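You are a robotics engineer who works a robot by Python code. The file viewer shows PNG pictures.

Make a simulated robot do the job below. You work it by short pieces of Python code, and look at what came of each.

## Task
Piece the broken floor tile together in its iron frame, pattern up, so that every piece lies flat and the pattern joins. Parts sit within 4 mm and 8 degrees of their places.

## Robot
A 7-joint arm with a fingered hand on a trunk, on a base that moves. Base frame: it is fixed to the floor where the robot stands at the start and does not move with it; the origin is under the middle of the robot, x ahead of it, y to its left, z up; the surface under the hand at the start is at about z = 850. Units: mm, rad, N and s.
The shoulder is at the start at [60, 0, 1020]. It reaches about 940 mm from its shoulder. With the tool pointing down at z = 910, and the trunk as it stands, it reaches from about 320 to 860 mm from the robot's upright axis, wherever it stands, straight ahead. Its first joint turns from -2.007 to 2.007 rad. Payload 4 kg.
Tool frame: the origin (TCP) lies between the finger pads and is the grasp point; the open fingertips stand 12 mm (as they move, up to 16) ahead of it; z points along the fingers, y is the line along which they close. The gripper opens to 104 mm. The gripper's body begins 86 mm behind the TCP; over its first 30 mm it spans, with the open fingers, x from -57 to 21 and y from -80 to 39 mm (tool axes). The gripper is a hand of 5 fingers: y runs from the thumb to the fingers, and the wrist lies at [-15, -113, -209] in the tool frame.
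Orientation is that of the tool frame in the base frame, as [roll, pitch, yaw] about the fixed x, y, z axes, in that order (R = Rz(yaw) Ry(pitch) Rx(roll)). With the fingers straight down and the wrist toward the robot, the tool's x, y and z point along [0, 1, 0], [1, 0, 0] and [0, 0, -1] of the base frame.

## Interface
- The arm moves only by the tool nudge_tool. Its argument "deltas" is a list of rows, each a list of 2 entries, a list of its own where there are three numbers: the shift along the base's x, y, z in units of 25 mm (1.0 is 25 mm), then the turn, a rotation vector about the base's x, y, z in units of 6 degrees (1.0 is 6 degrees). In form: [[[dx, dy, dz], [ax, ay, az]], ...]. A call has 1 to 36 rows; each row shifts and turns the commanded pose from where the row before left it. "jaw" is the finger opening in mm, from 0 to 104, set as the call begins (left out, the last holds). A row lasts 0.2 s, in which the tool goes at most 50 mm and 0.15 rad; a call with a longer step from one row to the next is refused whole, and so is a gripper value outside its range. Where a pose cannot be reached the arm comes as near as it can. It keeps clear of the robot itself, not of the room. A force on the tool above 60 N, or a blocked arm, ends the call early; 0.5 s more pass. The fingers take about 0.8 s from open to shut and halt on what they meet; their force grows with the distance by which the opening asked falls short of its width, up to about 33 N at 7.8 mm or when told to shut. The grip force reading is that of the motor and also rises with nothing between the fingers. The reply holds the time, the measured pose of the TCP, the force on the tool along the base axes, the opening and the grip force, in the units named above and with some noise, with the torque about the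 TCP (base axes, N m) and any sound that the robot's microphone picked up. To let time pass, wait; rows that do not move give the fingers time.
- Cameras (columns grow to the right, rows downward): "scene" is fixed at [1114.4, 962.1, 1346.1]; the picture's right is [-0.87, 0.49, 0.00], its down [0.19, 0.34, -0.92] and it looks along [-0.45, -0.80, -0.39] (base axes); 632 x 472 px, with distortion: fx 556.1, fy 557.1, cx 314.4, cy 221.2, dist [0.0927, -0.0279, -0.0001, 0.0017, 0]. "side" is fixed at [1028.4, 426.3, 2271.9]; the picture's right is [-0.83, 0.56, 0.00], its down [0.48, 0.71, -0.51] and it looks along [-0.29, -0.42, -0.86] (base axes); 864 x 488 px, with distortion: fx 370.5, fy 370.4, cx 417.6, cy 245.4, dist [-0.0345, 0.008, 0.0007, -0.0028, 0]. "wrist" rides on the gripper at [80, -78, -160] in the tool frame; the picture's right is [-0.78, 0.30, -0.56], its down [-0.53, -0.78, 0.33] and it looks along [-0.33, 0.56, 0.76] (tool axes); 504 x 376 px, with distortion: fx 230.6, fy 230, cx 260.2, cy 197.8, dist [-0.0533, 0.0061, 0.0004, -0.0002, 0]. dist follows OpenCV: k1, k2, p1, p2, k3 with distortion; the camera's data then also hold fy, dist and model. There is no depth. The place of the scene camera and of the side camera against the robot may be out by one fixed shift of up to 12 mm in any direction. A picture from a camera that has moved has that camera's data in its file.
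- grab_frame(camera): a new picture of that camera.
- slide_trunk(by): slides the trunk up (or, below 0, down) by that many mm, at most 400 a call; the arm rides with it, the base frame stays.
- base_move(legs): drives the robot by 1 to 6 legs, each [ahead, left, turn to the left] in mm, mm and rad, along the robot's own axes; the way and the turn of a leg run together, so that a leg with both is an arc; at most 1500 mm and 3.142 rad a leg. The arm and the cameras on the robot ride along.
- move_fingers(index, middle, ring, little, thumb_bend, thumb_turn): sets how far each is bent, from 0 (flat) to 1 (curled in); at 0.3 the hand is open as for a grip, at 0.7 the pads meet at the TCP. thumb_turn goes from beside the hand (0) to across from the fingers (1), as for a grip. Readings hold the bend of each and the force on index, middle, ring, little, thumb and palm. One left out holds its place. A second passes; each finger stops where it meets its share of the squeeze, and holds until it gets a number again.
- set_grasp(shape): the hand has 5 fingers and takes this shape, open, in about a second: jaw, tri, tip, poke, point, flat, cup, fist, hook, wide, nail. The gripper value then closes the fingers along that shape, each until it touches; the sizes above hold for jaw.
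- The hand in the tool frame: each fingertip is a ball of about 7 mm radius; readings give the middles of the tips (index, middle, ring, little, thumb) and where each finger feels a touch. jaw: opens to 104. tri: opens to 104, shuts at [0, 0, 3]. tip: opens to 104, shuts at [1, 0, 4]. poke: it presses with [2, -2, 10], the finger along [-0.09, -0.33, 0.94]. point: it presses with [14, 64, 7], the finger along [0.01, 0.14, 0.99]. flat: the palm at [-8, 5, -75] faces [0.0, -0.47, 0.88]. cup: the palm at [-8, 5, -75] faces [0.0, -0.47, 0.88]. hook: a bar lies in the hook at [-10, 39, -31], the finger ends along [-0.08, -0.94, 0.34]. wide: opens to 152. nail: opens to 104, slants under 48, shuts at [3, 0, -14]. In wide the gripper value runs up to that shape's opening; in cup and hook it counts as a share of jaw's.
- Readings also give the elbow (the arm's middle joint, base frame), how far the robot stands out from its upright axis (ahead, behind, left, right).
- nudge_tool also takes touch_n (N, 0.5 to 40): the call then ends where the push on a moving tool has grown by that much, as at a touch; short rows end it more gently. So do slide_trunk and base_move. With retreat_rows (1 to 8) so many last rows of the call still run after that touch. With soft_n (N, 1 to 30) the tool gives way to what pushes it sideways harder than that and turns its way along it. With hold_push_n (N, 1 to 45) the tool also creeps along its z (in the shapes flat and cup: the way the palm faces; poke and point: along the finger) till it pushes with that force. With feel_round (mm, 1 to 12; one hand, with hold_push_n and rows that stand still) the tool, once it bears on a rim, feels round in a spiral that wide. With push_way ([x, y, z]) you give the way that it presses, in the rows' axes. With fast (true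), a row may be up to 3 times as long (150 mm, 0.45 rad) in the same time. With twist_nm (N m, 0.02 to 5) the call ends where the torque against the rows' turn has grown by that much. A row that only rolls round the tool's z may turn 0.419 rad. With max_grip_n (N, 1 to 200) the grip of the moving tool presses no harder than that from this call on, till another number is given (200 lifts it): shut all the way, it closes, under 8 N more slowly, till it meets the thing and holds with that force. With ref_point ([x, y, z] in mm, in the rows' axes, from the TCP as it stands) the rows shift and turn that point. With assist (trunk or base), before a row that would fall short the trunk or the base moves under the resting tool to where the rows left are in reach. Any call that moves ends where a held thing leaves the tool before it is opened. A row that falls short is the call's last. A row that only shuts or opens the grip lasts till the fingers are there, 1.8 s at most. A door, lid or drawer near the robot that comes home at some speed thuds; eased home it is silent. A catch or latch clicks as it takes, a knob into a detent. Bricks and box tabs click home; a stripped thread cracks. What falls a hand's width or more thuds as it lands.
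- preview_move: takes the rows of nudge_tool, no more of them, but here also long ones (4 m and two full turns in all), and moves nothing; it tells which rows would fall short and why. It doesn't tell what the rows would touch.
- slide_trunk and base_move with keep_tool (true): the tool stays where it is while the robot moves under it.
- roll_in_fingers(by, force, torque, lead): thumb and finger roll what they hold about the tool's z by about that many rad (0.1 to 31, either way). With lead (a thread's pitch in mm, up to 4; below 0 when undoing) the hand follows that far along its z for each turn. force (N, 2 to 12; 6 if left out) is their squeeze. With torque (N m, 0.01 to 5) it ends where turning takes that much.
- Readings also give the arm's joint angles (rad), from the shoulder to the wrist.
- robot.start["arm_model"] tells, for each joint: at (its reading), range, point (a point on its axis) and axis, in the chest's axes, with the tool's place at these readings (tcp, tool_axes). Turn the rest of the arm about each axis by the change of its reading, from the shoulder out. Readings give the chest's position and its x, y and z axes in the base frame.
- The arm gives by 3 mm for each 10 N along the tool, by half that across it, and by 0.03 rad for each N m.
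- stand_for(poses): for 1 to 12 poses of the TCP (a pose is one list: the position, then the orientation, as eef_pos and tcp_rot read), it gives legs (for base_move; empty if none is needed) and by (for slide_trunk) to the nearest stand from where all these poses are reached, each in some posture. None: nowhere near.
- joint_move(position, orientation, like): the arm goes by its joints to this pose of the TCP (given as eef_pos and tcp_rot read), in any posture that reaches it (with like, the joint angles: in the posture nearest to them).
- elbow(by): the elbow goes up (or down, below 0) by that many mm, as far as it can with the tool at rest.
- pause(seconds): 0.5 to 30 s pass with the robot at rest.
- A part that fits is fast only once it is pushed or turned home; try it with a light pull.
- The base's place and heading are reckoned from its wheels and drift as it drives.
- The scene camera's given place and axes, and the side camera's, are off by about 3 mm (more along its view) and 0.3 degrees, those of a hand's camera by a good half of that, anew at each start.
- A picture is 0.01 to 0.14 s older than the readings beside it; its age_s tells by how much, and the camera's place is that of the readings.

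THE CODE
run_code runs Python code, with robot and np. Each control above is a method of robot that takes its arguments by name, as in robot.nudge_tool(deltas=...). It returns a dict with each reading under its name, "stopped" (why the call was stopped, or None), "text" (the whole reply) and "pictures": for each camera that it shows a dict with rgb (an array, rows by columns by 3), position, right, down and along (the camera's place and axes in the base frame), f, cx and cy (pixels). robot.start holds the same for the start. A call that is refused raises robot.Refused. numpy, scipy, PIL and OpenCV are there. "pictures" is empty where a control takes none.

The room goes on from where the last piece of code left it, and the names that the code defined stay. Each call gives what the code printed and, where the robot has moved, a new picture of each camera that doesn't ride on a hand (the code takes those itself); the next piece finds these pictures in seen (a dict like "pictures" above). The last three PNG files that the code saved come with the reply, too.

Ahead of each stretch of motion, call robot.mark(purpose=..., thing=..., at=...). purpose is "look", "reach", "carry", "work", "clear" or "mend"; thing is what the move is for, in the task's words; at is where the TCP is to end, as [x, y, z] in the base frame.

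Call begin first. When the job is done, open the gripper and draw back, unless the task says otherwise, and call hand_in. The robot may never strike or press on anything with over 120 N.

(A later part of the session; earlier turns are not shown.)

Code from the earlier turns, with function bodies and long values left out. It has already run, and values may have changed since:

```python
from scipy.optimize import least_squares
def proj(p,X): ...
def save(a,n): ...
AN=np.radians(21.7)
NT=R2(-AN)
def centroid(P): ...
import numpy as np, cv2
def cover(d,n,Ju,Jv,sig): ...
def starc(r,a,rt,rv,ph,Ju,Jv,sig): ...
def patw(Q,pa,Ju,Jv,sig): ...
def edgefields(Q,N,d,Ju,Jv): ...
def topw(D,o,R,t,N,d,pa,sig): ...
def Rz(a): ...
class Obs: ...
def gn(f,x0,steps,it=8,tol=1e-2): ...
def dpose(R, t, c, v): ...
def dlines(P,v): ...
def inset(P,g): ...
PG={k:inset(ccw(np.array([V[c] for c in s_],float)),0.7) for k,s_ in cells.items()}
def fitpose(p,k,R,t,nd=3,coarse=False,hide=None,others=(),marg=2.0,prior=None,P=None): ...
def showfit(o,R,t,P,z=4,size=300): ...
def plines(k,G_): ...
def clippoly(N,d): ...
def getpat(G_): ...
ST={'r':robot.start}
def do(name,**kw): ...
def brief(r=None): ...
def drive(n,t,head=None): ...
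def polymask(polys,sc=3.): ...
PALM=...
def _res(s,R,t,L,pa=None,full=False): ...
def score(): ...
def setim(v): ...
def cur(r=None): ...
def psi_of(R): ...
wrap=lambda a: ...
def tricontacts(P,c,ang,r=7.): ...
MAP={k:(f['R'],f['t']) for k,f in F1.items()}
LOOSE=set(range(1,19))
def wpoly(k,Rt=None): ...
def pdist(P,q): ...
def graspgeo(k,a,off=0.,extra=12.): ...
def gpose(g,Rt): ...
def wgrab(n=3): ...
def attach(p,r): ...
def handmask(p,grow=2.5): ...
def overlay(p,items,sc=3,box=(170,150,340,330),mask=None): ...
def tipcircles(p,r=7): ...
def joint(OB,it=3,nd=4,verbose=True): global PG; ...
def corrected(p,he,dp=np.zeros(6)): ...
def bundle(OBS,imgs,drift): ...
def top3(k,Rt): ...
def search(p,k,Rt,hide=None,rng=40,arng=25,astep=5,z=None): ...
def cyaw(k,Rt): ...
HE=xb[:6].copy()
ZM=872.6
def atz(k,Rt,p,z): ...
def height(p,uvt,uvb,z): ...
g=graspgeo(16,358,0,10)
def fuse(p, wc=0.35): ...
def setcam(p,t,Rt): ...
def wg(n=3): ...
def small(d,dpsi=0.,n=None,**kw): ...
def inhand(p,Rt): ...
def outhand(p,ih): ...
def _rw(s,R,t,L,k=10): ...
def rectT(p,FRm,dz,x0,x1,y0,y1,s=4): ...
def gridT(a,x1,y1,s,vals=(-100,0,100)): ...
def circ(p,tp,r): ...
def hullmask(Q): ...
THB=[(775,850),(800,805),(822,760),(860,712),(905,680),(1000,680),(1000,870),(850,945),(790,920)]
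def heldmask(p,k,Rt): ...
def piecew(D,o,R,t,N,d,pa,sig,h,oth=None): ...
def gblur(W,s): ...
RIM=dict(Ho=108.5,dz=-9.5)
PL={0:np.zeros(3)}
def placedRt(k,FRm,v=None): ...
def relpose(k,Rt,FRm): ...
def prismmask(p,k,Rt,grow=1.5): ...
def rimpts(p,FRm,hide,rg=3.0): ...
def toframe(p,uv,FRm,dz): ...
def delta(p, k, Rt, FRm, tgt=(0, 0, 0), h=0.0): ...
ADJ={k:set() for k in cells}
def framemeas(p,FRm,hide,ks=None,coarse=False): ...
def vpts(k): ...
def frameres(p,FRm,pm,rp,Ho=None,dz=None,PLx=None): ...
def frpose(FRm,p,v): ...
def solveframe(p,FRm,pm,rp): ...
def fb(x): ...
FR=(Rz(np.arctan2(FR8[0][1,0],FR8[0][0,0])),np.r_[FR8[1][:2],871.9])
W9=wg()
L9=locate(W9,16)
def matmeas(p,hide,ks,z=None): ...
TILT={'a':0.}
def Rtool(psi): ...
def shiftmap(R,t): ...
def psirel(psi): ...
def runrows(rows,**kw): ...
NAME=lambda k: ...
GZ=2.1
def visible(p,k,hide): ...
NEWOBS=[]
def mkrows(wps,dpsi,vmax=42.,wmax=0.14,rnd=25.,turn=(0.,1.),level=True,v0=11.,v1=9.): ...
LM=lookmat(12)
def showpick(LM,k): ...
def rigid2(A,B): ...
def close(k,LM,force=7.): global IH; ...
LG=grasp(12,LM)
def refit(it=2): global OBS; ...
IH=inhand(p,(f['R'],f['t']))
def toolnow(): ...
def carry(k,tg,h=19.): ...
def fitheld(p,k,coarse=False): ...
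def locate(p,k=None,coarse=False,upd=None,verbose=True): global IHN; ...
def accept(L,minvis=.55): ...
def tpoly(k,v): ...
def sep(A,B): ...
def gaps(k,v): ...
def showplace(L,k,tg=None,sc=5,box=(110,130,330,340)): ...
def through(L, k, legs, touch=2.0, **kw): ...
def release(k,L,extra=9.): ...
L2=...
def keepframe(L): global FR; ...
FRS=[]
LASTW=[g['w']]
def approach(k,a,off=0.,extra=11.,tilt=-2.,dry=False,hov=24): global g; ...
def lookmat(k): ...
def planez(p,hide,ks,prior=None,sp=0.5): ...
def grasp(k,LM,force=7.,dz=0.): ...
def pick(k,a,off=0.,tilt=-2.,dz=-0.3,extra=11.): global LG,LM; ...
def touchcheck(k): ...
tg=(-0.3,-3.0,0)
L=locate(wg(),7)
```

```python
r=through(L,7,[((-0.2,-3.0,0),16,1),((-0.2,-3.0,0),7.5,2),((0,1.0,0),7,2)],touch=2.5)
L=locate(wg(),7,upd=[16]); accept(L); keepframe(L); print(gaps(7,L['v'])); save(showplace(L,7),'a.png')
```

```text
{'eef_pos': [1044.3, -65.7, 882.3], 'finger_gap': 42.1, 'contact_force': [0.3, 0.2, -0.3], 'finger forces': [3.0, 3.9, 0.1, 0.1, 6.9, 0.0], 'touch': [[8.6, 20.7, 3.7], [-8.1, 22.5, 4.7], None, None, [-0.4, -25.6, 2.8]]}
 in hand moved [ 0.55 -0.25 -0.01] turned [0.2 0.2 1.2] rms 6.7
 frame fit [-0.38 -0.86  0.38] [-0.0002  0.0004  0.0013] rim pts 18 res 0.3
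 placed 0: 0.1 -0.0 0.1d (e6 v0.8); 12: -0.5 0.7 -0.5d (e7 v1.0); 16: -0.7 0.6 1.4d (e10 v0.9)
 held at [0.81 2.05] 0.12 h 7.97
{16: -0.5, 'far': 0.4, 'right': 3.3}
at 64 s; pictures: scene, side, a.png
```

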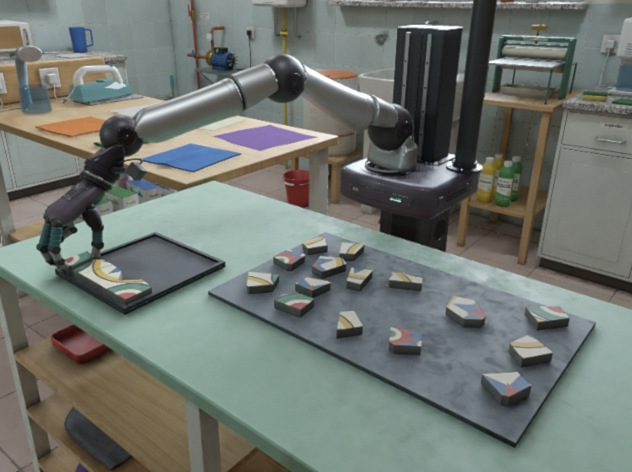

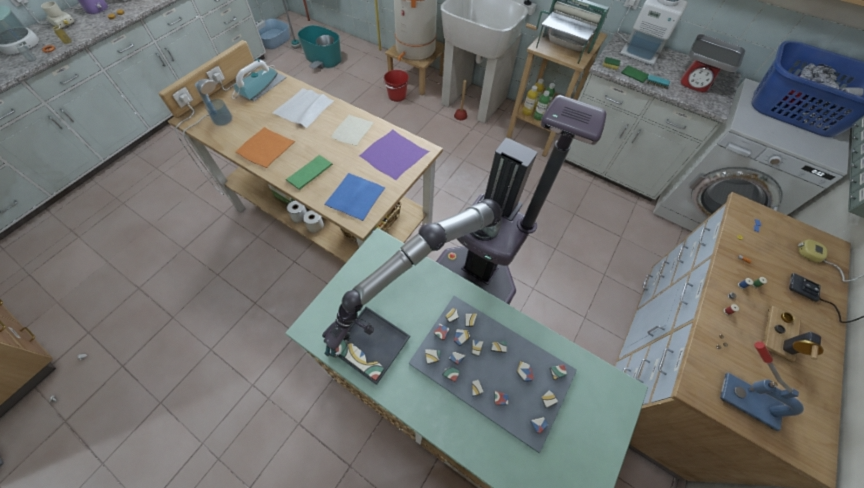

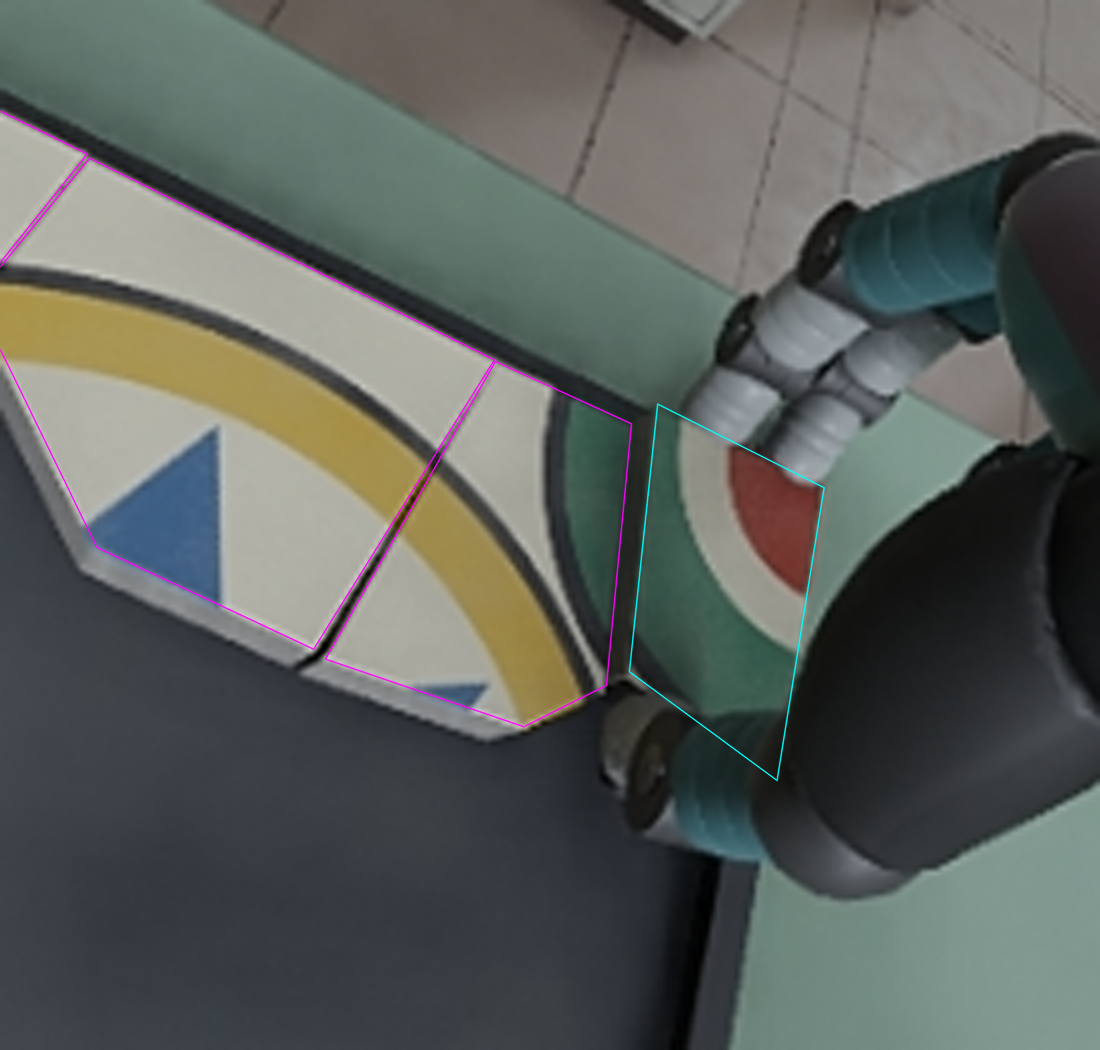

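```python
r=through(L,7,[((-0.2,0.4,0),6,1),((-0.2,0.4,0),0.2,2)],touch=1.8)
L=locate(wg(),7); accept(L); print(gaps(7,L['v']))
if min(gaps(7,L['v']).values())>-0.4 and L['h']<2.5:
    L2=release(7,L); save(showplace(L2,7),'a.png')
```

```text
{'eef_pos': [1044.6, -66.1, 875.2], 'finger_gap': 42.1, 'contact_force': [0.3, 0.5, 1.2], 'finger forces': [2.9, 5.5, 0.1, 0.0, 7.1, 0.0], 'touch': [[7.8, 20.4, 4.3], [-10.3, 24.3, 5.5], None, None, [0.5, -26.3, 2.8]]}
 in hand moved [ 0.41 -0.4  -0.01] turned [0.3 0.1 1. ] rms 7.5
 frame fit [-0.19 -0.27  0.15] [-0.0007  0.0008  0.0007] rim pts 9 res 0.14
 placed 0: 0.1 -0.0 0.1d (e6 v0.8); 12: -0.5 0.7 -0.5d (e8 v1.0); 16: -0.7 0.6 1.3d (e10 v0.8)
 held at [0.31 1.23] 0.34 h 1.31
{16: 0.3, 'far': 0.9, 'right': 2.3}
 frame fit [-0.6   0.55  0.28] [-0.0002  0.0002  0.001 ] rim pts 10 res 0.14
 placed 0: 0.1 -0.0 0.1d (e6 v0.8); 12: -0.5 0.7 -0.5d (e7 v1.0); 16: -0.7 0.6 1.2d (e10 v1.0); 7: 0.2 0.8 0.5d (e7 v0.9)
 release shift [-0.1  -0.48] 0.2 {16: 0.8, 'far': 0.9, 'right': 1.8}
at 66 s; pictures: scene, side, a.png
```

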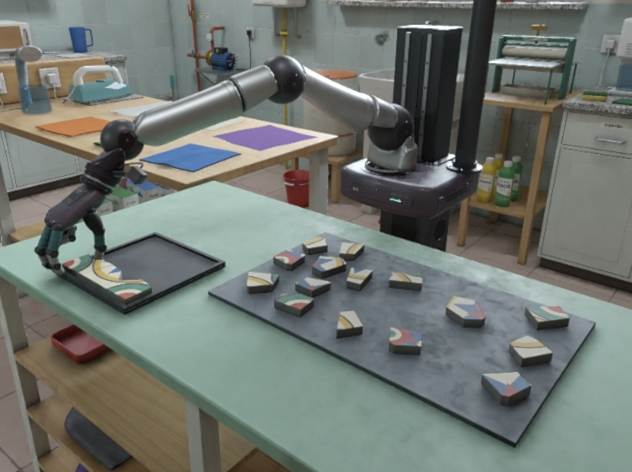

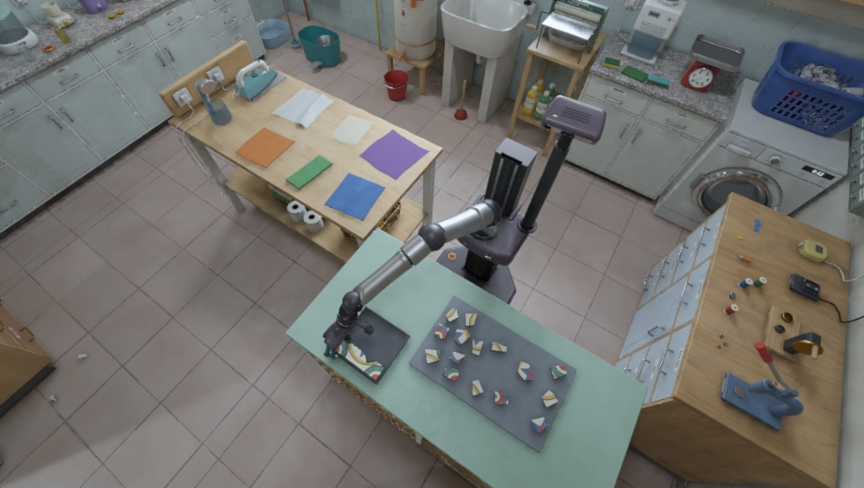

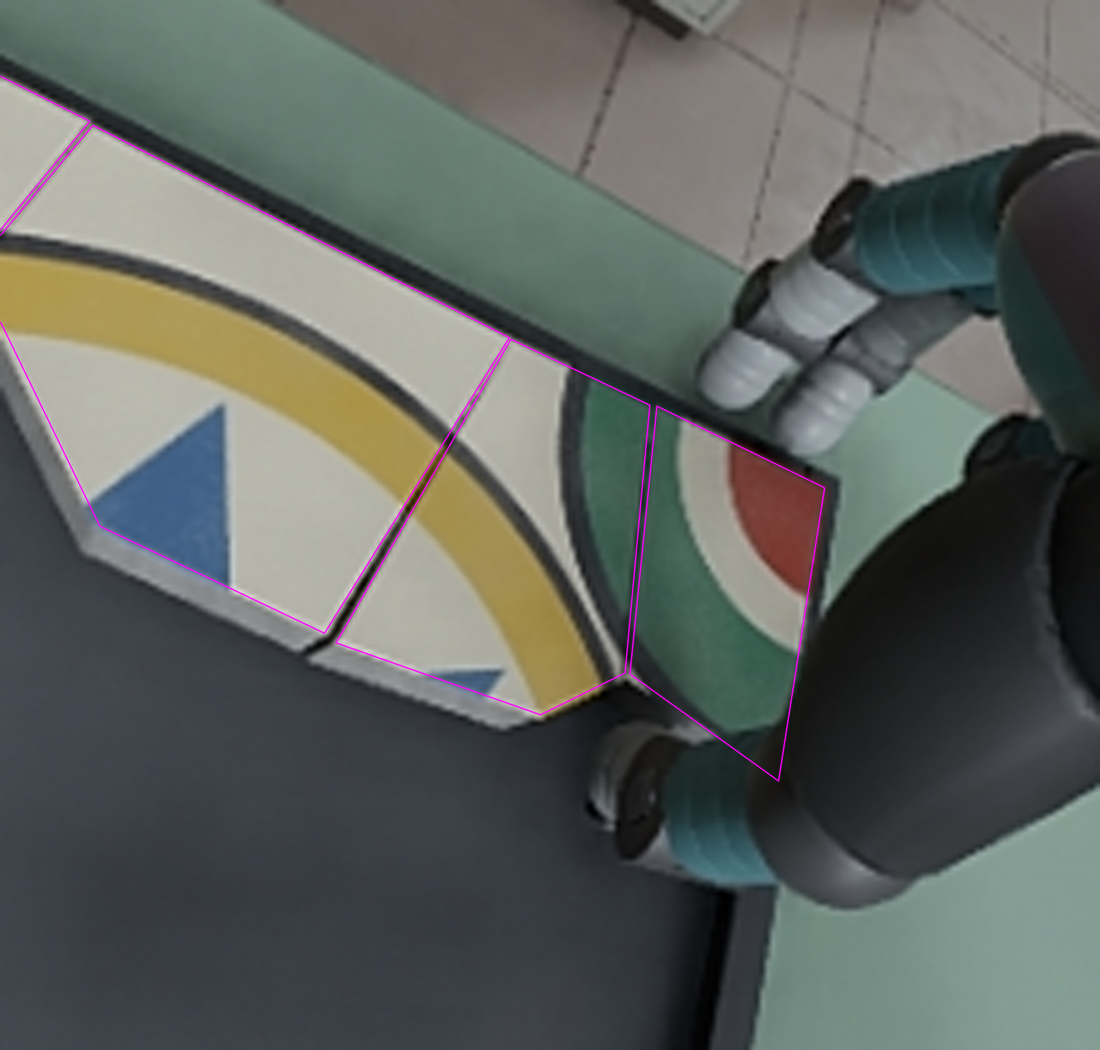

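```python
keepframe(L2)
def seatclear(k,a,off,placed,extra=9):
    g_=graspgeo(k,a,off,extra); d=np.array([np.cos(g_['a']),np.sin(g_['a'])]); x=np.array([-d[1],d[0]]); out=[]
    for (xo,sg),ct in zip(((8.5,1),(-9,1),(-.4,-1)),g_['ct']):
        c0=centroid(PG[k])+off*x+x*xo
        out.append(round(min(pdist(PG[j],c0+sg*d*(ct[0]+e))-7 for j in placed for e in (-2,3,8 if sg>0 else 4)),1))
    return out
def wdist(xy,psi,base,tilt=-2):
    TILT['a']=np.radians(tilt); w=np.r_[xy,875]+Rtool(psi)@np.array([-15,-113.4,-209.2]); sh=np.r_[base+59*np.array([np.cos(AN),np.sin(AN)]),1020]
    return round(float(np.linalg.norm(w-sh)))
bnow=np.array(ST['r']['chest position'][:2]); print(NT@bnow, NT@FR[1][:2])
order=[1,17,13,15,10,14,4,3,18,2,11,9,5,6,8]
opts={1:[(354,0),(278,0),(282,0),(282,-1.5)],17:[(358,0),(278,0),(284,0)],13:[(334,-2),(270,0)],15:[(356,0),(268,0)],10:[(358,4),(356,2),(282,0)],14:[(0,0),(258,0),(262,0)],4:[(266,0),(262,0)],3:[(4,0),(278,0)],18:[(352,0)],2:[(2,-4),(0,-2),(260,0)],11:[(268,-2),(268,0),(88,2)],9:[(10,0),(276,0)],5:[(6,0),(276,0)],6:[(358,2),(274,0)],8:[(0,0),(276,0)]}
placed=[0,12,16,7]
for k in order:
    for a,off in opts[k]:
        g_=graspgeo(k,a,off); p1,s1=gpose(g_,MAP[k]); p2,s2=gpose(g_,FR)
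        print(k,a,off,[(round(c[1]),round(c[3])) for c in g_['ct']],'seat',seatclear(k,a,off,placed),'yaw',round(np.degrees(psirel(s1))),'reach',[(wdist(p1[:2],s1,b),wdist(p2[:2],s2,b)) for b in [bnow]+[NT.T@np.array([136,t_]) for t_ in (-140,-100,-60)]])
    placed.append(k)
TILT['a']=np.radians(-2)
print('last wrist distances were: 16 place',wdist([1029,-39.6],1.91-np.pi/2,bnow,0),'7 place',wdist([1044.6,-66],1.81-np.pi/2,bnow),'12 pick',wdist([624.5,313],-1.69-np.pi/2,bnow))
```

```text
[ 135.11481088 -253.30966796] [ 869.34663388 -367.5865326 ]
1 354 0 [(-9, 6), (-9, 9), (-10, 5)] seat [np.float64(-16.0), np.float64(-13.4), np.float64(44.9)] yaw 145 reach [(521, 615), (526, 659), (534, 679), (545, 700)]
1 278 0 [(-8, 5), (-8, 18), (-12, 19)] seat [np.float64(1.2), np.float64(17.7), np.float64(13.4)] yaw 69 reach [(384, 679), (409, 701), (424, 713), (443, 727)]
1 282 0 [(-12, 3), (-12, 20), (-8, 20)] seat [np.float64(-0.1), np.float64(16.1), np.float64(14.9)] yaw 73 reach [(393, 672), (417, 694), (433, 706), (451, 720)]
1 282 -1.5 [(-12, 5), (-12, 18), (-8, 22)] seat [np.float64(1.0), np.float64(17.6), np.float64(16.4)] yaw 73 reach [(394, 670), (418, 692), (434, 705), (453, 719)]
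17 358 0 [(-6, 12), (-6, 7), (-4, 19)] seat [np.float64(-19.7), np.float64(-20.9), np.float64(43.7)] yaw -37 reach [(709, 581), (616, 600), (586, 612), (556, 626)]
17 278 0 [(7, 11), (7, 8), (8, 18)] seat [np.float64(6.0), np.float64(23.0), np.float64(24.5)] yaw -117 reach [(839, 674), (753, 669), (726, 672), (699, 677)]
17 284 0 [(1, 8), (1, 11), (14, 15)] seat [np.float64(3.6), np.float64(20.3), np.float64(27.2)] yaw -111 reach [(834, 662), (748, 657), (720, 660), (692, 666)]
13 334 -2 [(-15, 9), (-15, 9), (-9, 5)] seat [np.float64(-20.7), np.float64(-20.7), np.float64(1.6)] yaw -152 reach [(739, 596), (668, 613), (646, 624), (625, 638)]
13 270 0 [(-14, 5), (-14, 23), (-15, 10)] seat [np.float64(-0.8), np.float64(17.0), np.float64(-16.8)] yaw 144 reach [(665, 698), (609, 699), (594, 704), (581, 712)]
15 356 0 [(-1, 6), (-1, 8), (-1, 15)] seat [np.float64(-20.9), np.float64(-15.8), np.float64(17.8)] yaw 117 reach [(711, 594), (672, 627), (662, 643), (655, 661)]
15 268 0 [(5, 16), (5, 5), (12, 20)] seat [np.float64(8.9), np.float64(18.9), np.float64(-16.9)] yaw 29 reach [(580, 690), (525, 698), (511, 706), (499, 715)]
10 358 4 [(1, 9), (1, 5), (5, 14)] seat [np.float64(-14.5), np.float64(-20.5), np.float64(9.1)] yaw -96 reach [(625, 605), (577, 644), (565, 663), (556, 683)]
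10 356 2 [(3, 12), (3, 2), (3, 16)] seat [np.float64(-17.0), np.float64(-18.3), np.float64(10.3)] yaw -98 reach [(627, 604), (579, 643), (567, 661), (558, 681)]
10 282 0 [(8, 11), (8, 17), (9, 11)] seat [np.float64(-20.9), np.float64(-20.9), np.float64(-16.9)] yaw -172 reach [(697, 663), (669, 679), (664, 689), (662, 702)]
14 0 0 [(2, 8), (2, 16), (3, 5)] seat [np.float64(-15.0), np.float64(-20.9), np.float64(44.5)] yaw 53 reach [(571, 536), (542, 556), (537, 569), (536, 584)]
14 258 0 [(-11, 16), (-11, 16), (-12, 15)] seat [np.float64(11.4), np.float64(27.5), np.float64(10.4)] yaw -49 reach [(636, 674), (574, 667), (556, 670), (541, 675)]
14 262 0 [(-15, 15), (-15, 18), (-8, 17)] seat [np.float64(9.9), np.float64(26.4), np.float64(11.8)] yaw -45 reach [(627, 666), (566, 659), (548, 661), (533, 666)]
4 266 0 [(14, 22), (14, 5), (19, 16)] seat [np.float64(16.1), np.float64(34.0), np.float64(-16.7)] yaw -87 reach [(524, 643), (473, 643), (461, 648), (452, 655)]
4 262 0 [(18, 20), (18, 2), (15, 19)] seat [np.float64(18.1), np.float64(36.4), np.float64(-16.8)] yaw -91 reach [(532, 651), (481, 651), (469, 656), (460, 663)]
3 4 0 [(-7, 8), (-7, 15), (-7, 19)] seat [np.float64(-11.6), np.float64(-20.9), np.float64(14.5)] yaw 0 reach [(379, 553), (374, 590), (380, 608), (391, 628)]
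3 278 0 [(-2, 10), (-2, 13), (-2, 23)] seat [np.float64(5.3), np.float64(21.9), np.float64(-16.9)] yaw -86 reach [(512, 624), (477, 633), (471, 641), (469, 651)]
18 352 0 [(1, 10), (1, 14), (0, 14)] seat [np.float64(-19.3), np.float64(-15.9), np.float64(8.2)] yaw -33 reach [(762, 558), (676, 599), (648, 618), (621, 639)]
2 2 -4 [(2, 5), (2, 7), (0, 14)] seat [np.float64(-14.0), np.float64(-14.4), np.float64(25.7)] yaw 32 reach [(307, 579), (300, 629), (308, 651), (321, 675)]
2 0 -2 [(4, 5), (4, 7), (-2, 17)] seat [np.float64(-13.4), np.float64(-14.9), np.float64(22.9)] yaw 30 reach [(305, 576), (296, 625), (303, 647), (316, 670)]
2 260 0 [(10, 23), (10, 8), (9, 24)] seat [np.float64(17.2), np.float64(34.7), np.float64(-16.9)] yaw -70 reach [(422, 665), (362, 686), (348, 698), (338, 712)]
11 268 -2 [(-1, 5), (-1, 13), (-2, 23)] seat [np.float64(-0.3), np.float64(16.4), np.float64(23.9)] yaw -176 reach [(757, 598), (730, 591), (725, 594), (722, 600)]
11 268 0 [(-1, 3), (-1, 15), (-2, 25)] seat [np.float64(-2.1), np.float64(14.4), np.float64(21.9)] yaw -176 reach [(756, 600), (730, 593), (725, 596), (722, 602)]
11 88 2 [(2, 15), (2, 20), (1, 13)] seat [np.float64(31.9), np.float64(14.6), np.float64(7.2)] yaw 4 reach [(517, 631), (489, 667), (485, 684), (485, 703)]
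9 10 0 [(12, 16), (12, 11), (10, 24)] seat [np.float64(-20.8), np.float64(-15.7), np.float64(26.7)] yaw 37 reach [(504, 499), (511, 536), (519, 554), (531, 575)]
9 276 0 [(8, 21), (8, 14), (9, 17)] seat [np.float64(11.9), np.float64(29.5), np.float64(-16.9)] yaw -57 reach [(548, 574), (517, 577), (511, 584), (509, 593)]
5 6 0 [(5, 12), (5, 10), (6, 12)] seat [np.float64(-20.9), np.float64(-17.7), np.float64(9.2)] yaw -161 reach [(645, 510), (603, 553), (593, 573), (586, 595)]
5 276 0 [(-7, 17), (-7, 22), (-8, 23)] seat [np.float64(9.2), np.float64(26.7), np.float64(-16.9)] yaw 109 reach [(535, 580), (521, 591), (522, 600), (526, 612)]
6 358 2 [(-6, 6), (-6, 5), (-2, 14)] seat [np.float64(-15.6), np.float64(-13.8), np.float64(9.3)] yaw -64 reach [(539, 513), (460, 559), (435, 580), (414, 602)]
6 274 0 [(6, 19), (6, 18), (5, 24)] seat [np.float64(9.8), np.float64(27.2), np.float64(-16.9)] yaw -148 reach [(638, 583), (577, 600), (560, 611), (545, 625)]
8 0 0 [(2, 16), (2, 10), (0, 15)] seat [np.float64(-19.0), np.float64(-17.5), np.float64(9.8)] yaw -48 reach [(674, 527), (573, 581), (539, 604), (506, 629)]
8 276 0 [(-6, 14), (-6, 21), (-4, 26)] seat [np.float64(9.5), np.float64(26.7), np.float64(-16.9)] yaw -132 reach [(771, 584), (682, 608), (652, 622), (624, 637)]
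last wrist distances were: 16 place 660 7 place 662 12 pick 674
at 66 s; pictures: none, as the robot has not moved
```

```python
HE[1]-=0.7
print(seatclear(1,280,-2,[0,12,16,7]),np.round(graspgeo(1,280,-2)['ct'],1).tolist())
pick(1,280,-2,dz=0.2)
if LG: print(touchcheck(1))
```

```text
[np.float64(2.1), np.float64(18.9), np.float64(16.2)] [[27.0, -10.0, 0.0, 6.2], [24.0, -10.0, 0.0, 17.0], [23.8, -9.6, 3.0, 21.5]]
piece 1 w 35.3 open 49.4 clear 18.5 turn 78 yaw 71
found 1 match 0.93 rms 8.8 moved [0.8 2.1 0.  0.2]
 others [(2, [1.1, 2.7]), (5, [0.6, 2.0]), (6, [1.3, 0.6]), (13, [1.3, -0.7])] 
 plane 872.2 [[872.6, 0.5], [870.7, 0.9], [872.0, 0.8]]
 clear now 16.8
descend [  1.    3.5 -23.2] 0.3
{'eef_pos': [625.3, 70.5, 873.5], 'finger_gap': 29.7, 'grasp_force': 7.4, 'finger forces': [3.7, 2.8, 0.0, 0.0, 6.5, 0.0], 'mean force': [0.27, 0.15, -0.11], 'touch': [[8.9, 18.7, 4.0], [-8.0, 14.7, 3.6], None, None, [0.7, -18.0, 2.9]]} [[9.4, 22.6, 3.9], [-8.6, 20.1, 4.0], [-0.2, -24.3, 3.5]]
 at grip moved [-0.4 -0.3  0.   1.4] rms 7.3 plane 872.35 [[872.4, 0.4], [872.2, 0.6]] TCP over top 2.1
[(0.3, -1.2), (-1.2, -1.0), (0.2, -1.4)]
at 73 s; pictures: scene, side, a.png
```

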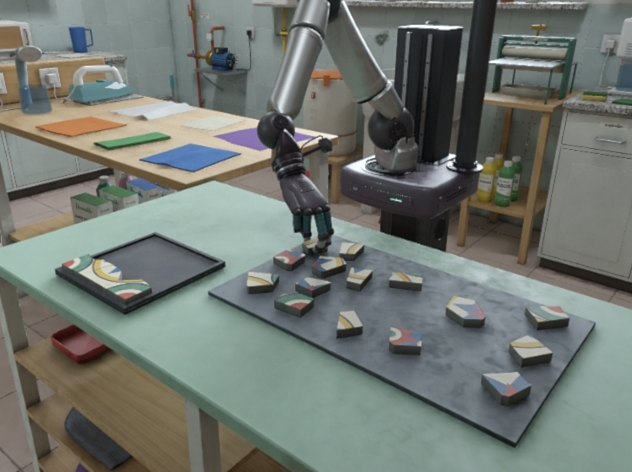

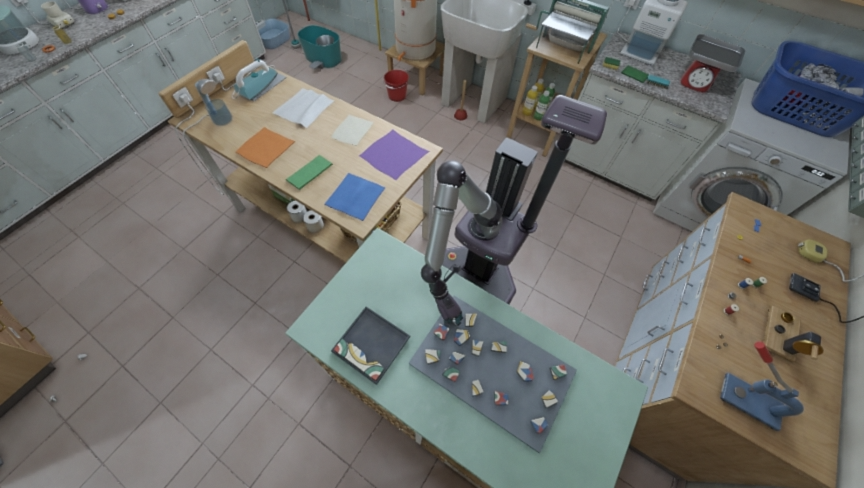

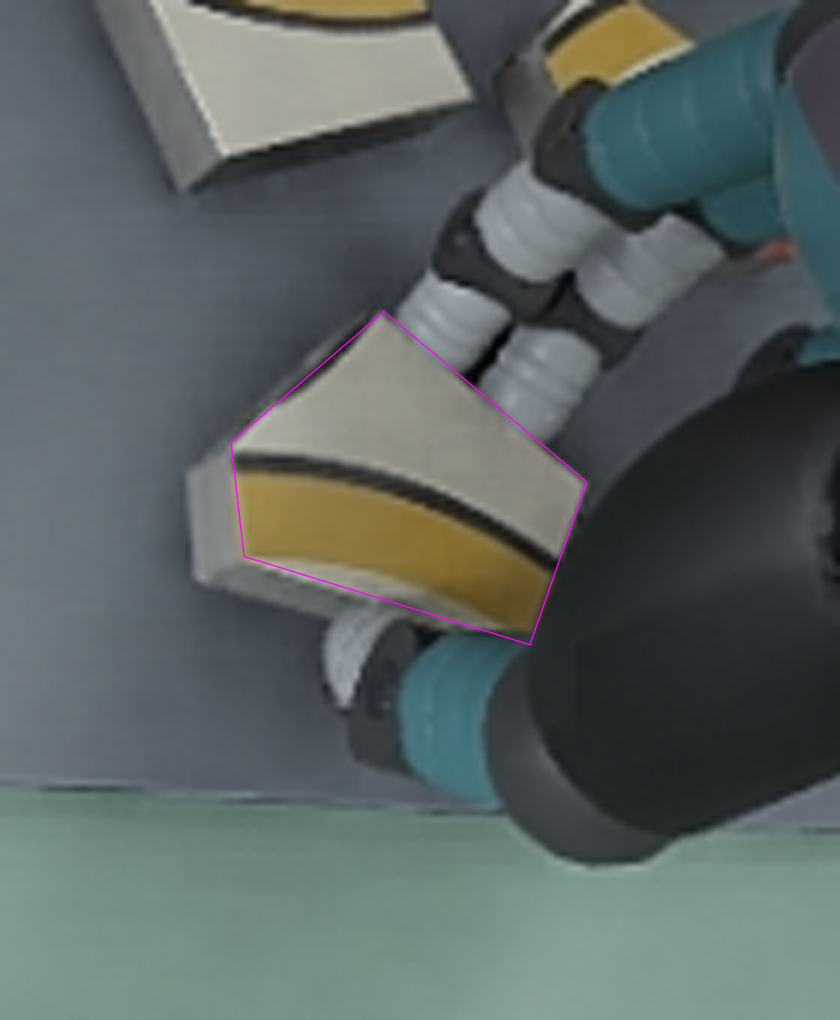

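```python
def heldmask(p,k,Rt):
    tp=p['tips']; ty=tp[4][1]; up=max(0,(ty+33))*1.6
    m=polymask([PALM,THB])|hullmask(np.r_[circ(p,[0,ty,3],7.5),circ(p,[0,ty-5,-16],9.5),np.array([(790,818-up),(800,915)])/3])
    fing=hullmask(np.r_[circ(p,[8.5,tp[0][1],4],9),circ(p,[-9,tp[1][1],4],9),np.array([(845,490),(930,470),(930,585),(880,620)])/3])
    inside=hullmask(proj(p,np.c_[inset(PG[k],0.9),np.zeros(len(PG[k]))]@Rt[0].T+Rt[1]))
    return m|(fing&~inside)
p=LG['p']; f=fitpose(p,1,*LG['Rt'],hide=heldmask(p,1,LG['Rt'])); print(f['v'],f['rms']); IH=inhand(p,(f['R'],f['t']))
save(overlay(p,[],6,(190,170,310,320),heldmask(p,1,LG['Rt'])),'b.png')
tg=(-2.4,0.6,0); r=carry(1,tg); brief()
L=locate(wg(),1); accept(L); keepframe(L); print(gaps(1,L['v']),gaps(1,tg)); save(showplace(L,1),'a.png')
```

```text
[ 0.00173552 -0.00235979  0.00034292] 7.295832790082783
carry turn -153 to yaw -82
{'time': 78.3, 'eef_pos': [992.4, -87.0, 895.9], 'tcp_rot': [3.102, 0.0, 0.519], 'contact_force': [0.5, 0.3, -0.6], 'finger_gap': 29.6, 'grasp_force': 6.6, 'finger forces': [4.6, 2.1, 0.1, 0.0, 6.8, 0.0], 'joint angles': [-0.136, 1.293, -1.007, 0.557, 0.318, 1.239, 1.208], 'robot x, y, heading': [214.4, -184.7, 0.364], 'chest position': [218.2, -184.3, 1019.5]}
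 in hand moved [ 0.56 -0.62 -0.02] turned [-0.1  0.3  0. ] rms 9.8
 frame fit [-2.21  0.56  0.23] [ 0.0012  0.0093 -0.0029] rim pts 47 res 0.78
 placed 12: -0.6 0.6 -0.6d (e9 v1.0); 16: -0.8 0.7 1.2d (e9 v1.0); 7: -0.0 0.8 0.7d (e5 v1.0)
 held at [-0.92  1.01] -0.37 h 21.78
{16: 0.7, 7: 1.8, 'right': 2.2} {16: 2.1, 7: 3.2, 'right': 1.9}
at 78 s; pictures: scene, side, b.png, a.png
```

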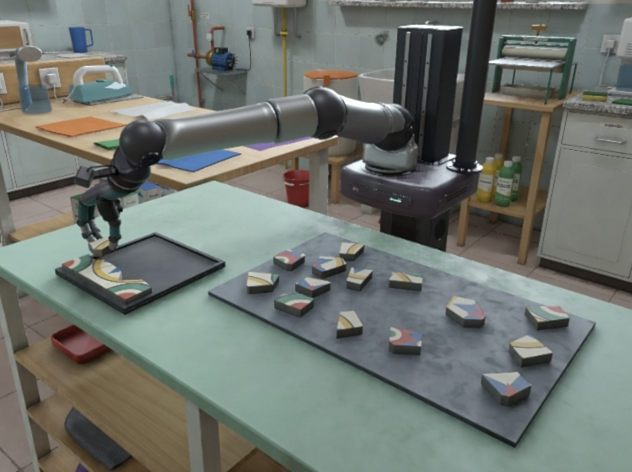

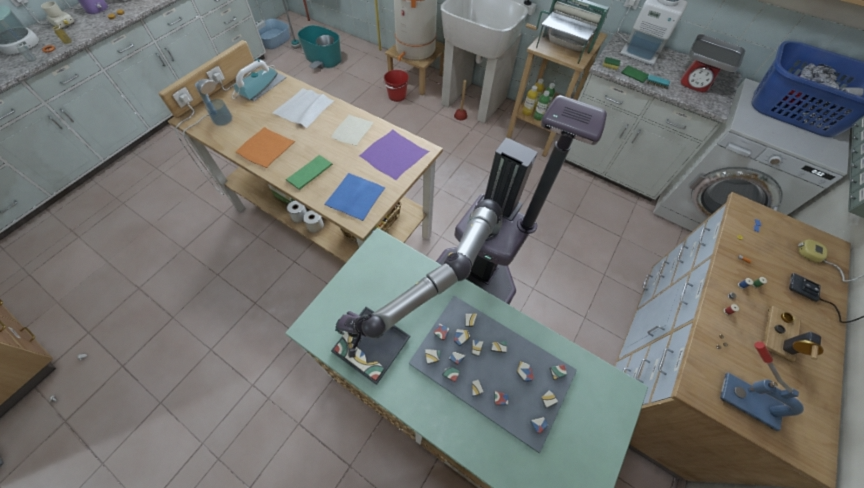

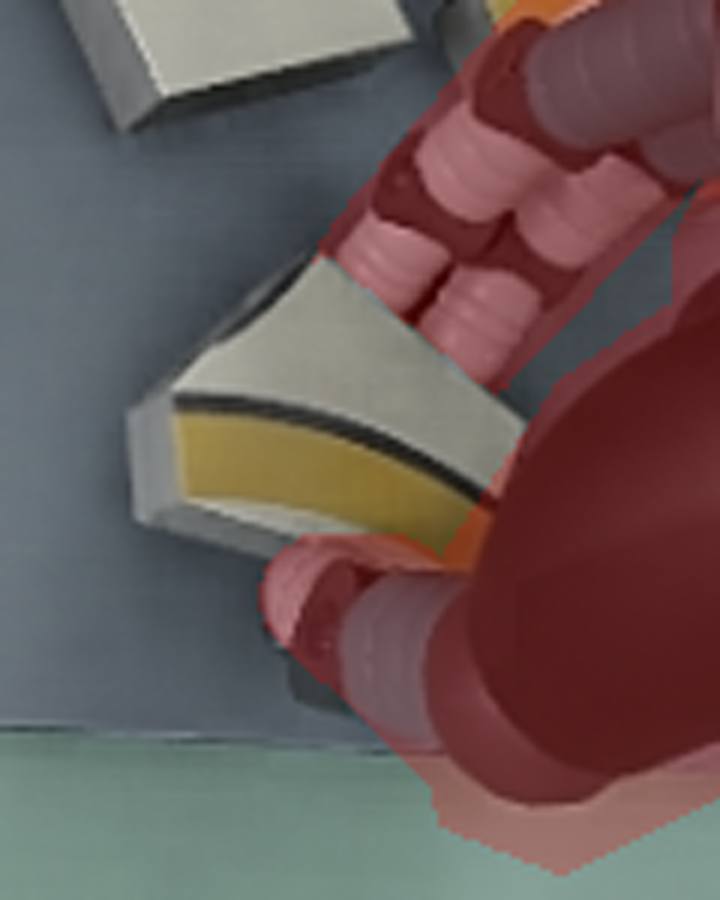

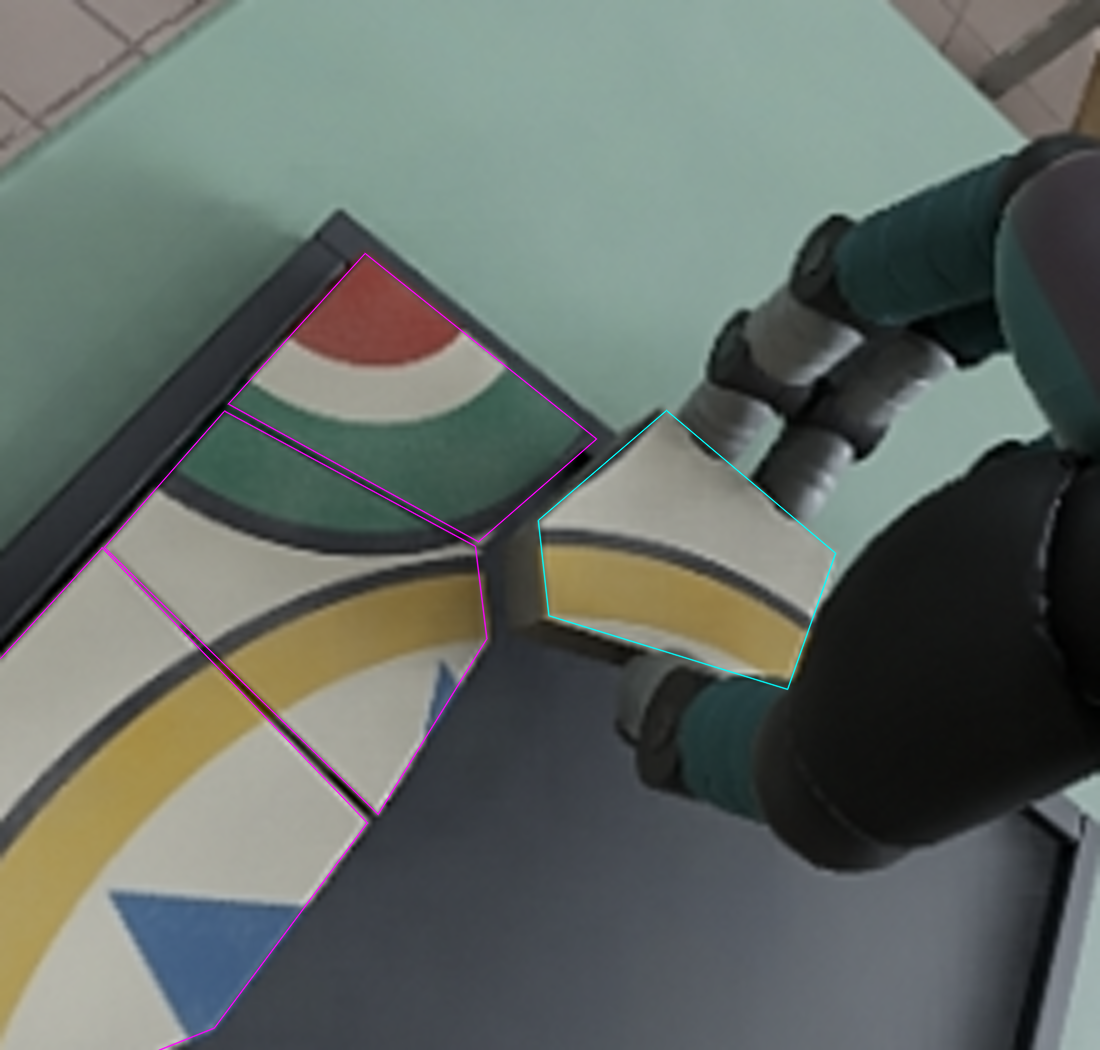

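```python
p=L['p']; h=L['hd'].copy()
for j in PL: h|=prismmask(p,j,placedRt(j,L['FR']),-1.0)
rp=rimpts(p,L['FR'],h); print('cam',L['FR'][0].T@(p['position']-L['FR'][1]))
for n in ((1,0),(0,1),(0,-1),(-1,0)): print(n,[(int(a),round(float(s),1)) for n_,uv,s,a in rp if tuple(n_)==n])
print({j:(f['n'],np.round(f['sd'],3)) for j,f in L['pm'].items()})
for j,f in L['pm'].items():
    f6=fitpose(p,j,*placedRt(j,FR,L['rel'][j]) if False else (f['R'],f['t']),hide=L['hd'],nd=4,others=[(PG[i],*placedRt(i,L['FR'])) for i in PL if i in ADJ[j]]); print(j,np.round(cyaw(j,(f6['R'],f6['t'])),2))
for q in (LG['p'],p):
    Rt=outhand(q,IH); f=fitpose(q,1,*Rt,hide=heldmask(q,1,Rt),nd=6,prior=[5,5,.1,5,.01,.01]); v=f['v']; print(np.round(q['Rt'].T@v[[0,1,3]],2),np.round(q['Rt'].T@v[[4,5,2]],3),f['rms'])
save(cv2.resize(p['rgb'],None,fx=3,fy=3,interpolation=cv2.INTER_CUBIC),'a.png')
```

```text
cam [ 90.50501342  13.16565696 179.41526458]
(1, 0) [(-102, 0.3), (-98, 0.3), (-94, 0.4), (-90, 0.3), (-86, 0.4), (-82, 0.5), (-78, 0.5), (-74, 0.4), (-70, 0.4), (-66, 0.4), (-62, 0.4), (-58, 0.4), (-54, 0.4), (-50, 0.3), (-46, 0.3), (-42, 0.3), (-38, 0.4), (-34, 0.3), (-30, 0.3), (-26, 0.2), (-22, 0.3), (-18, 0.2), (-14, 0.2), (-10, 0.1), (-6, 0.2), (-2, 0.2), (2, 0.2), (6, 0.1), (10, 0.1), (14, 0.2), (18, 0.1), (22, 0.1), (26, 0.1), (30, 0.1), (34, 0.1), (38, 0.1), (42, 0.1)]
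(0, 1) []
(0, -1) [(90, -0.2), (98, -0.2), (102, -0.3)]
(-1, 0) [(86, -0.1), (90, 0.1), (94, 0.1), (98, -0.0), (102, 0.0)]
{12: (8641, array([0.008, 0.013, 0.   ])), 16: (3225, array([0.014, 0.018, 0.001])), 7: (2042, array([0.022, 0.039, 0.002]))}
12 [1011.58    7.92  872.04   20.86]
16 [1023.6   -37.98  871.5    22.46]
7 [1042.12  -68.89  872.51   22.17]
[-0.19  0.24  0.55] [ 0.015  0.003 -0.003] 6.948219317803915
[-0.49  0.79  3.15] [ 0.001  0.001 -0.003] 12.593816401771546
at 78 s; pictures: a.png
```

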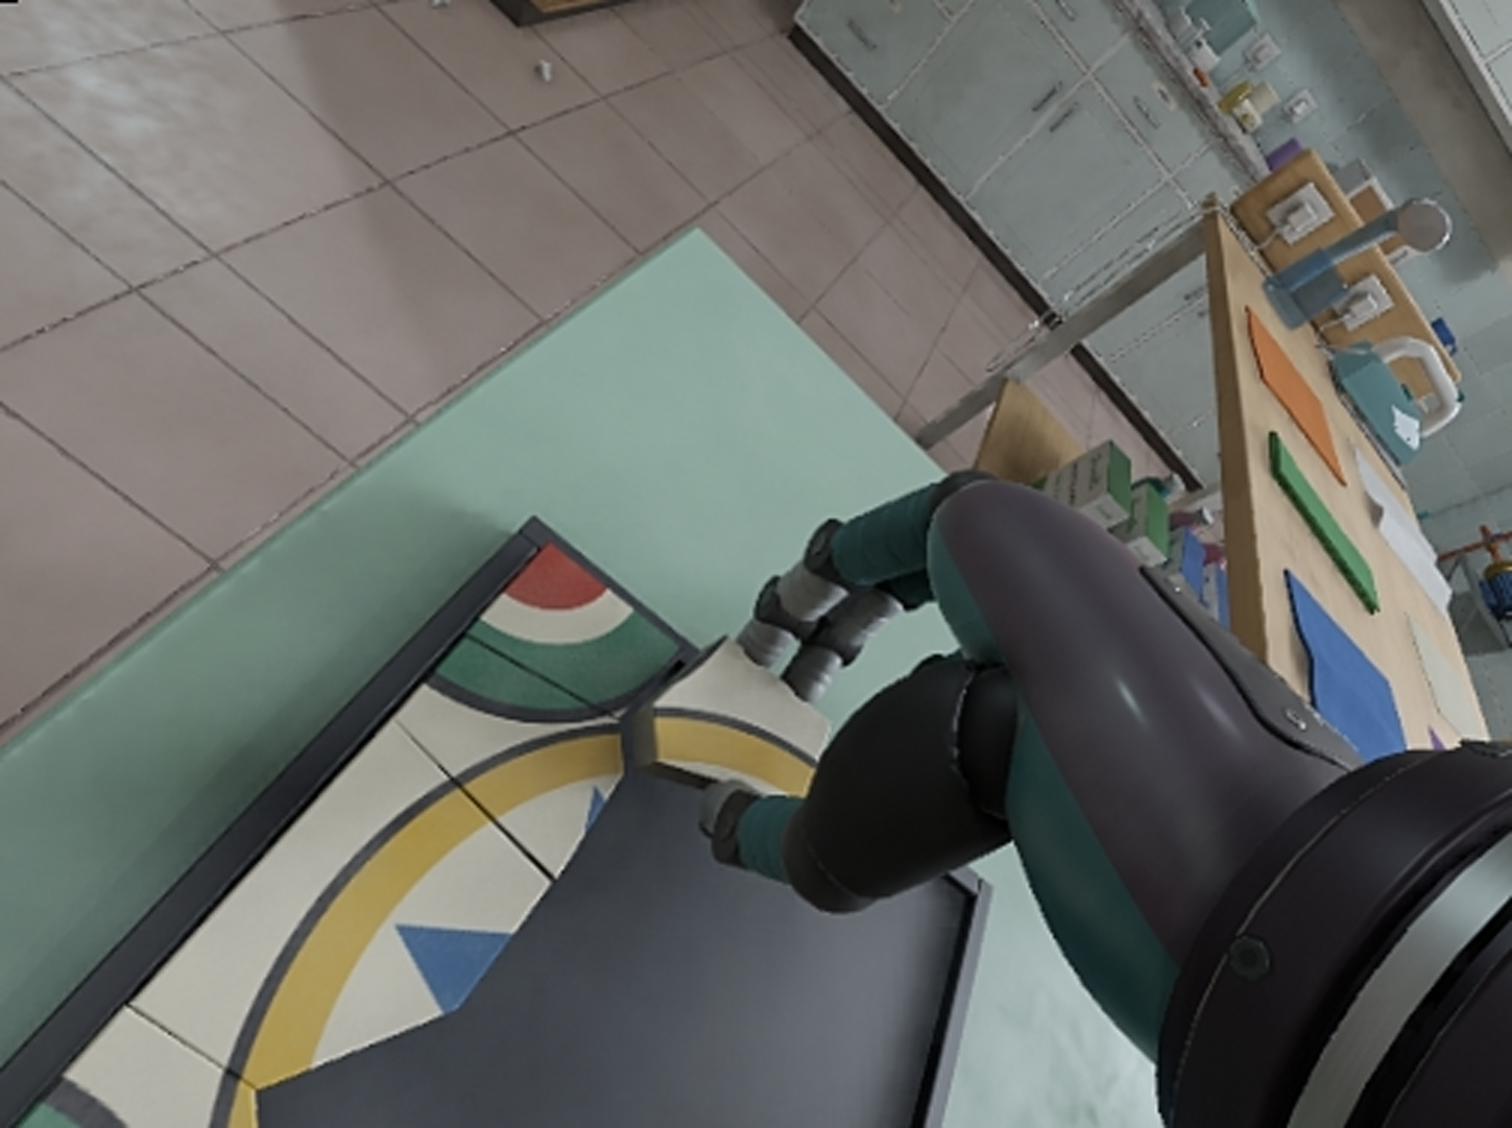

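```python
RIM.update(Ho=109.15,dz=-10.)
def fitheld(p,k,coarse=False):
    Rt0=outhand(p,IH); f=fitpose(p,k,*Rt0,hide=heldmask(p,k,Rt0),coarse=coarse); R1=(f['R'],f['t'])
    c=np.r_[centroid(PG[k]),0]; m=p['Rt'].T@(R1[0]@c+R1[1]-Rt0[0]@c-Rt0[1]); sag=float(np.clip(0.65*(m[0]-m[1])+0.1,0,2))
    R1=atz(k,R1,p,(R1[0]@c+R1[1])[2]-sag)
    f=fitpose(p,k,*R1,hide=heldmask(p,k,R1),nd=6,prior=[5,5,.1,.08,.007,.007]); return f
def solveframe(p,FRm,pm,rp):
    pri=np.array([10,10,.03,.8,.004,.004])
    s=least_squares(lambda v:np.r_[frameres(p,frpose(FRm,p,v),pm,rp),v/pri],np.zeros(6),x_scale=pri,loss='soft_l1')
    return frpose(FRm,p,s.x),s
def gaps(k,v):
    A=tpoly(k,np.array(v,float)); o={j:round(float(sep(A,tpoly(j,PL[j]))),1) for j in PL if j!=k and sep(A,tpoly(j,PL[j]))<7}
    for nm,x in (('far',A[:,0].max()),('near',-A[:,0].min()),('left',A[:,1].max()),('right',-A[:,1].min())):
        if x>93: o[nm]=round(float(101-x),1)
    return o
L=locate(L['p'],1); accept(L)
r=through(L,1,[((-2.2,0.4,0),17,1),((-2.2,0.4,0),8,2),((-0.9,0.3,0),3,2)],touch=2)
L=locate(wg(),1); accept(L); keepframe(L); print(gaps(1,L['v'])); save(showplace(L,1),'a.png')
```

```text
in hand moved [ 0.27 -0.26  0.78] turned [-0.2  0.2 -0. ] rms 9.8
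 frame fit [-1.61  0.36  0.25] [ 0.0018  0.0052 -0.0023] rim pts 46 res 0.37
 placed 12: -0.6 0.6 -0.6d (e9 v1.0); 16: -0.9 0.7 1.1d (e9 v1.0); 7: -0.1 0.8 0.7d (e6 v1.0)
 held at [-1.25  0.59] -0.4 h 20.9
{'eef_pos': [994.6, -88.5, 877.0], 'finger_gap': 29.6, 'contact_force': [0.1, -0.4, -0.3], 'finger forces': [4.5, 2.3, 0.0, 0.0, 6.8, 0.0], 'touch': [[10.0, 16.6, 4.1], [-7.7, 14.8, 4.9], None, None, [0.5, -19.4, 2.9]]}
 in hand moved [ 0.21 -0.27  0.7 ] turned [-0.1  0.4 -0.1] rms 10.4
 frame fit [-1.25 -0.61 -0.12] [ 0.004   0.0038 -0.0035] rim pts 38 res 0.23
 placed 12: -0.6 0.7 -0.7d (e9 v1.0); 16: -0.9 0.7 1.0d (e8 v1.0); 7: -0.1 0.8 0.7d (e6 v1.0)
 held at [-0.72  0.29] 0.15 h 2.52
{16: 1.0, 7: 1.4, 'right': 1.7}
at 80 s; pictures: scene, side, a.png
```

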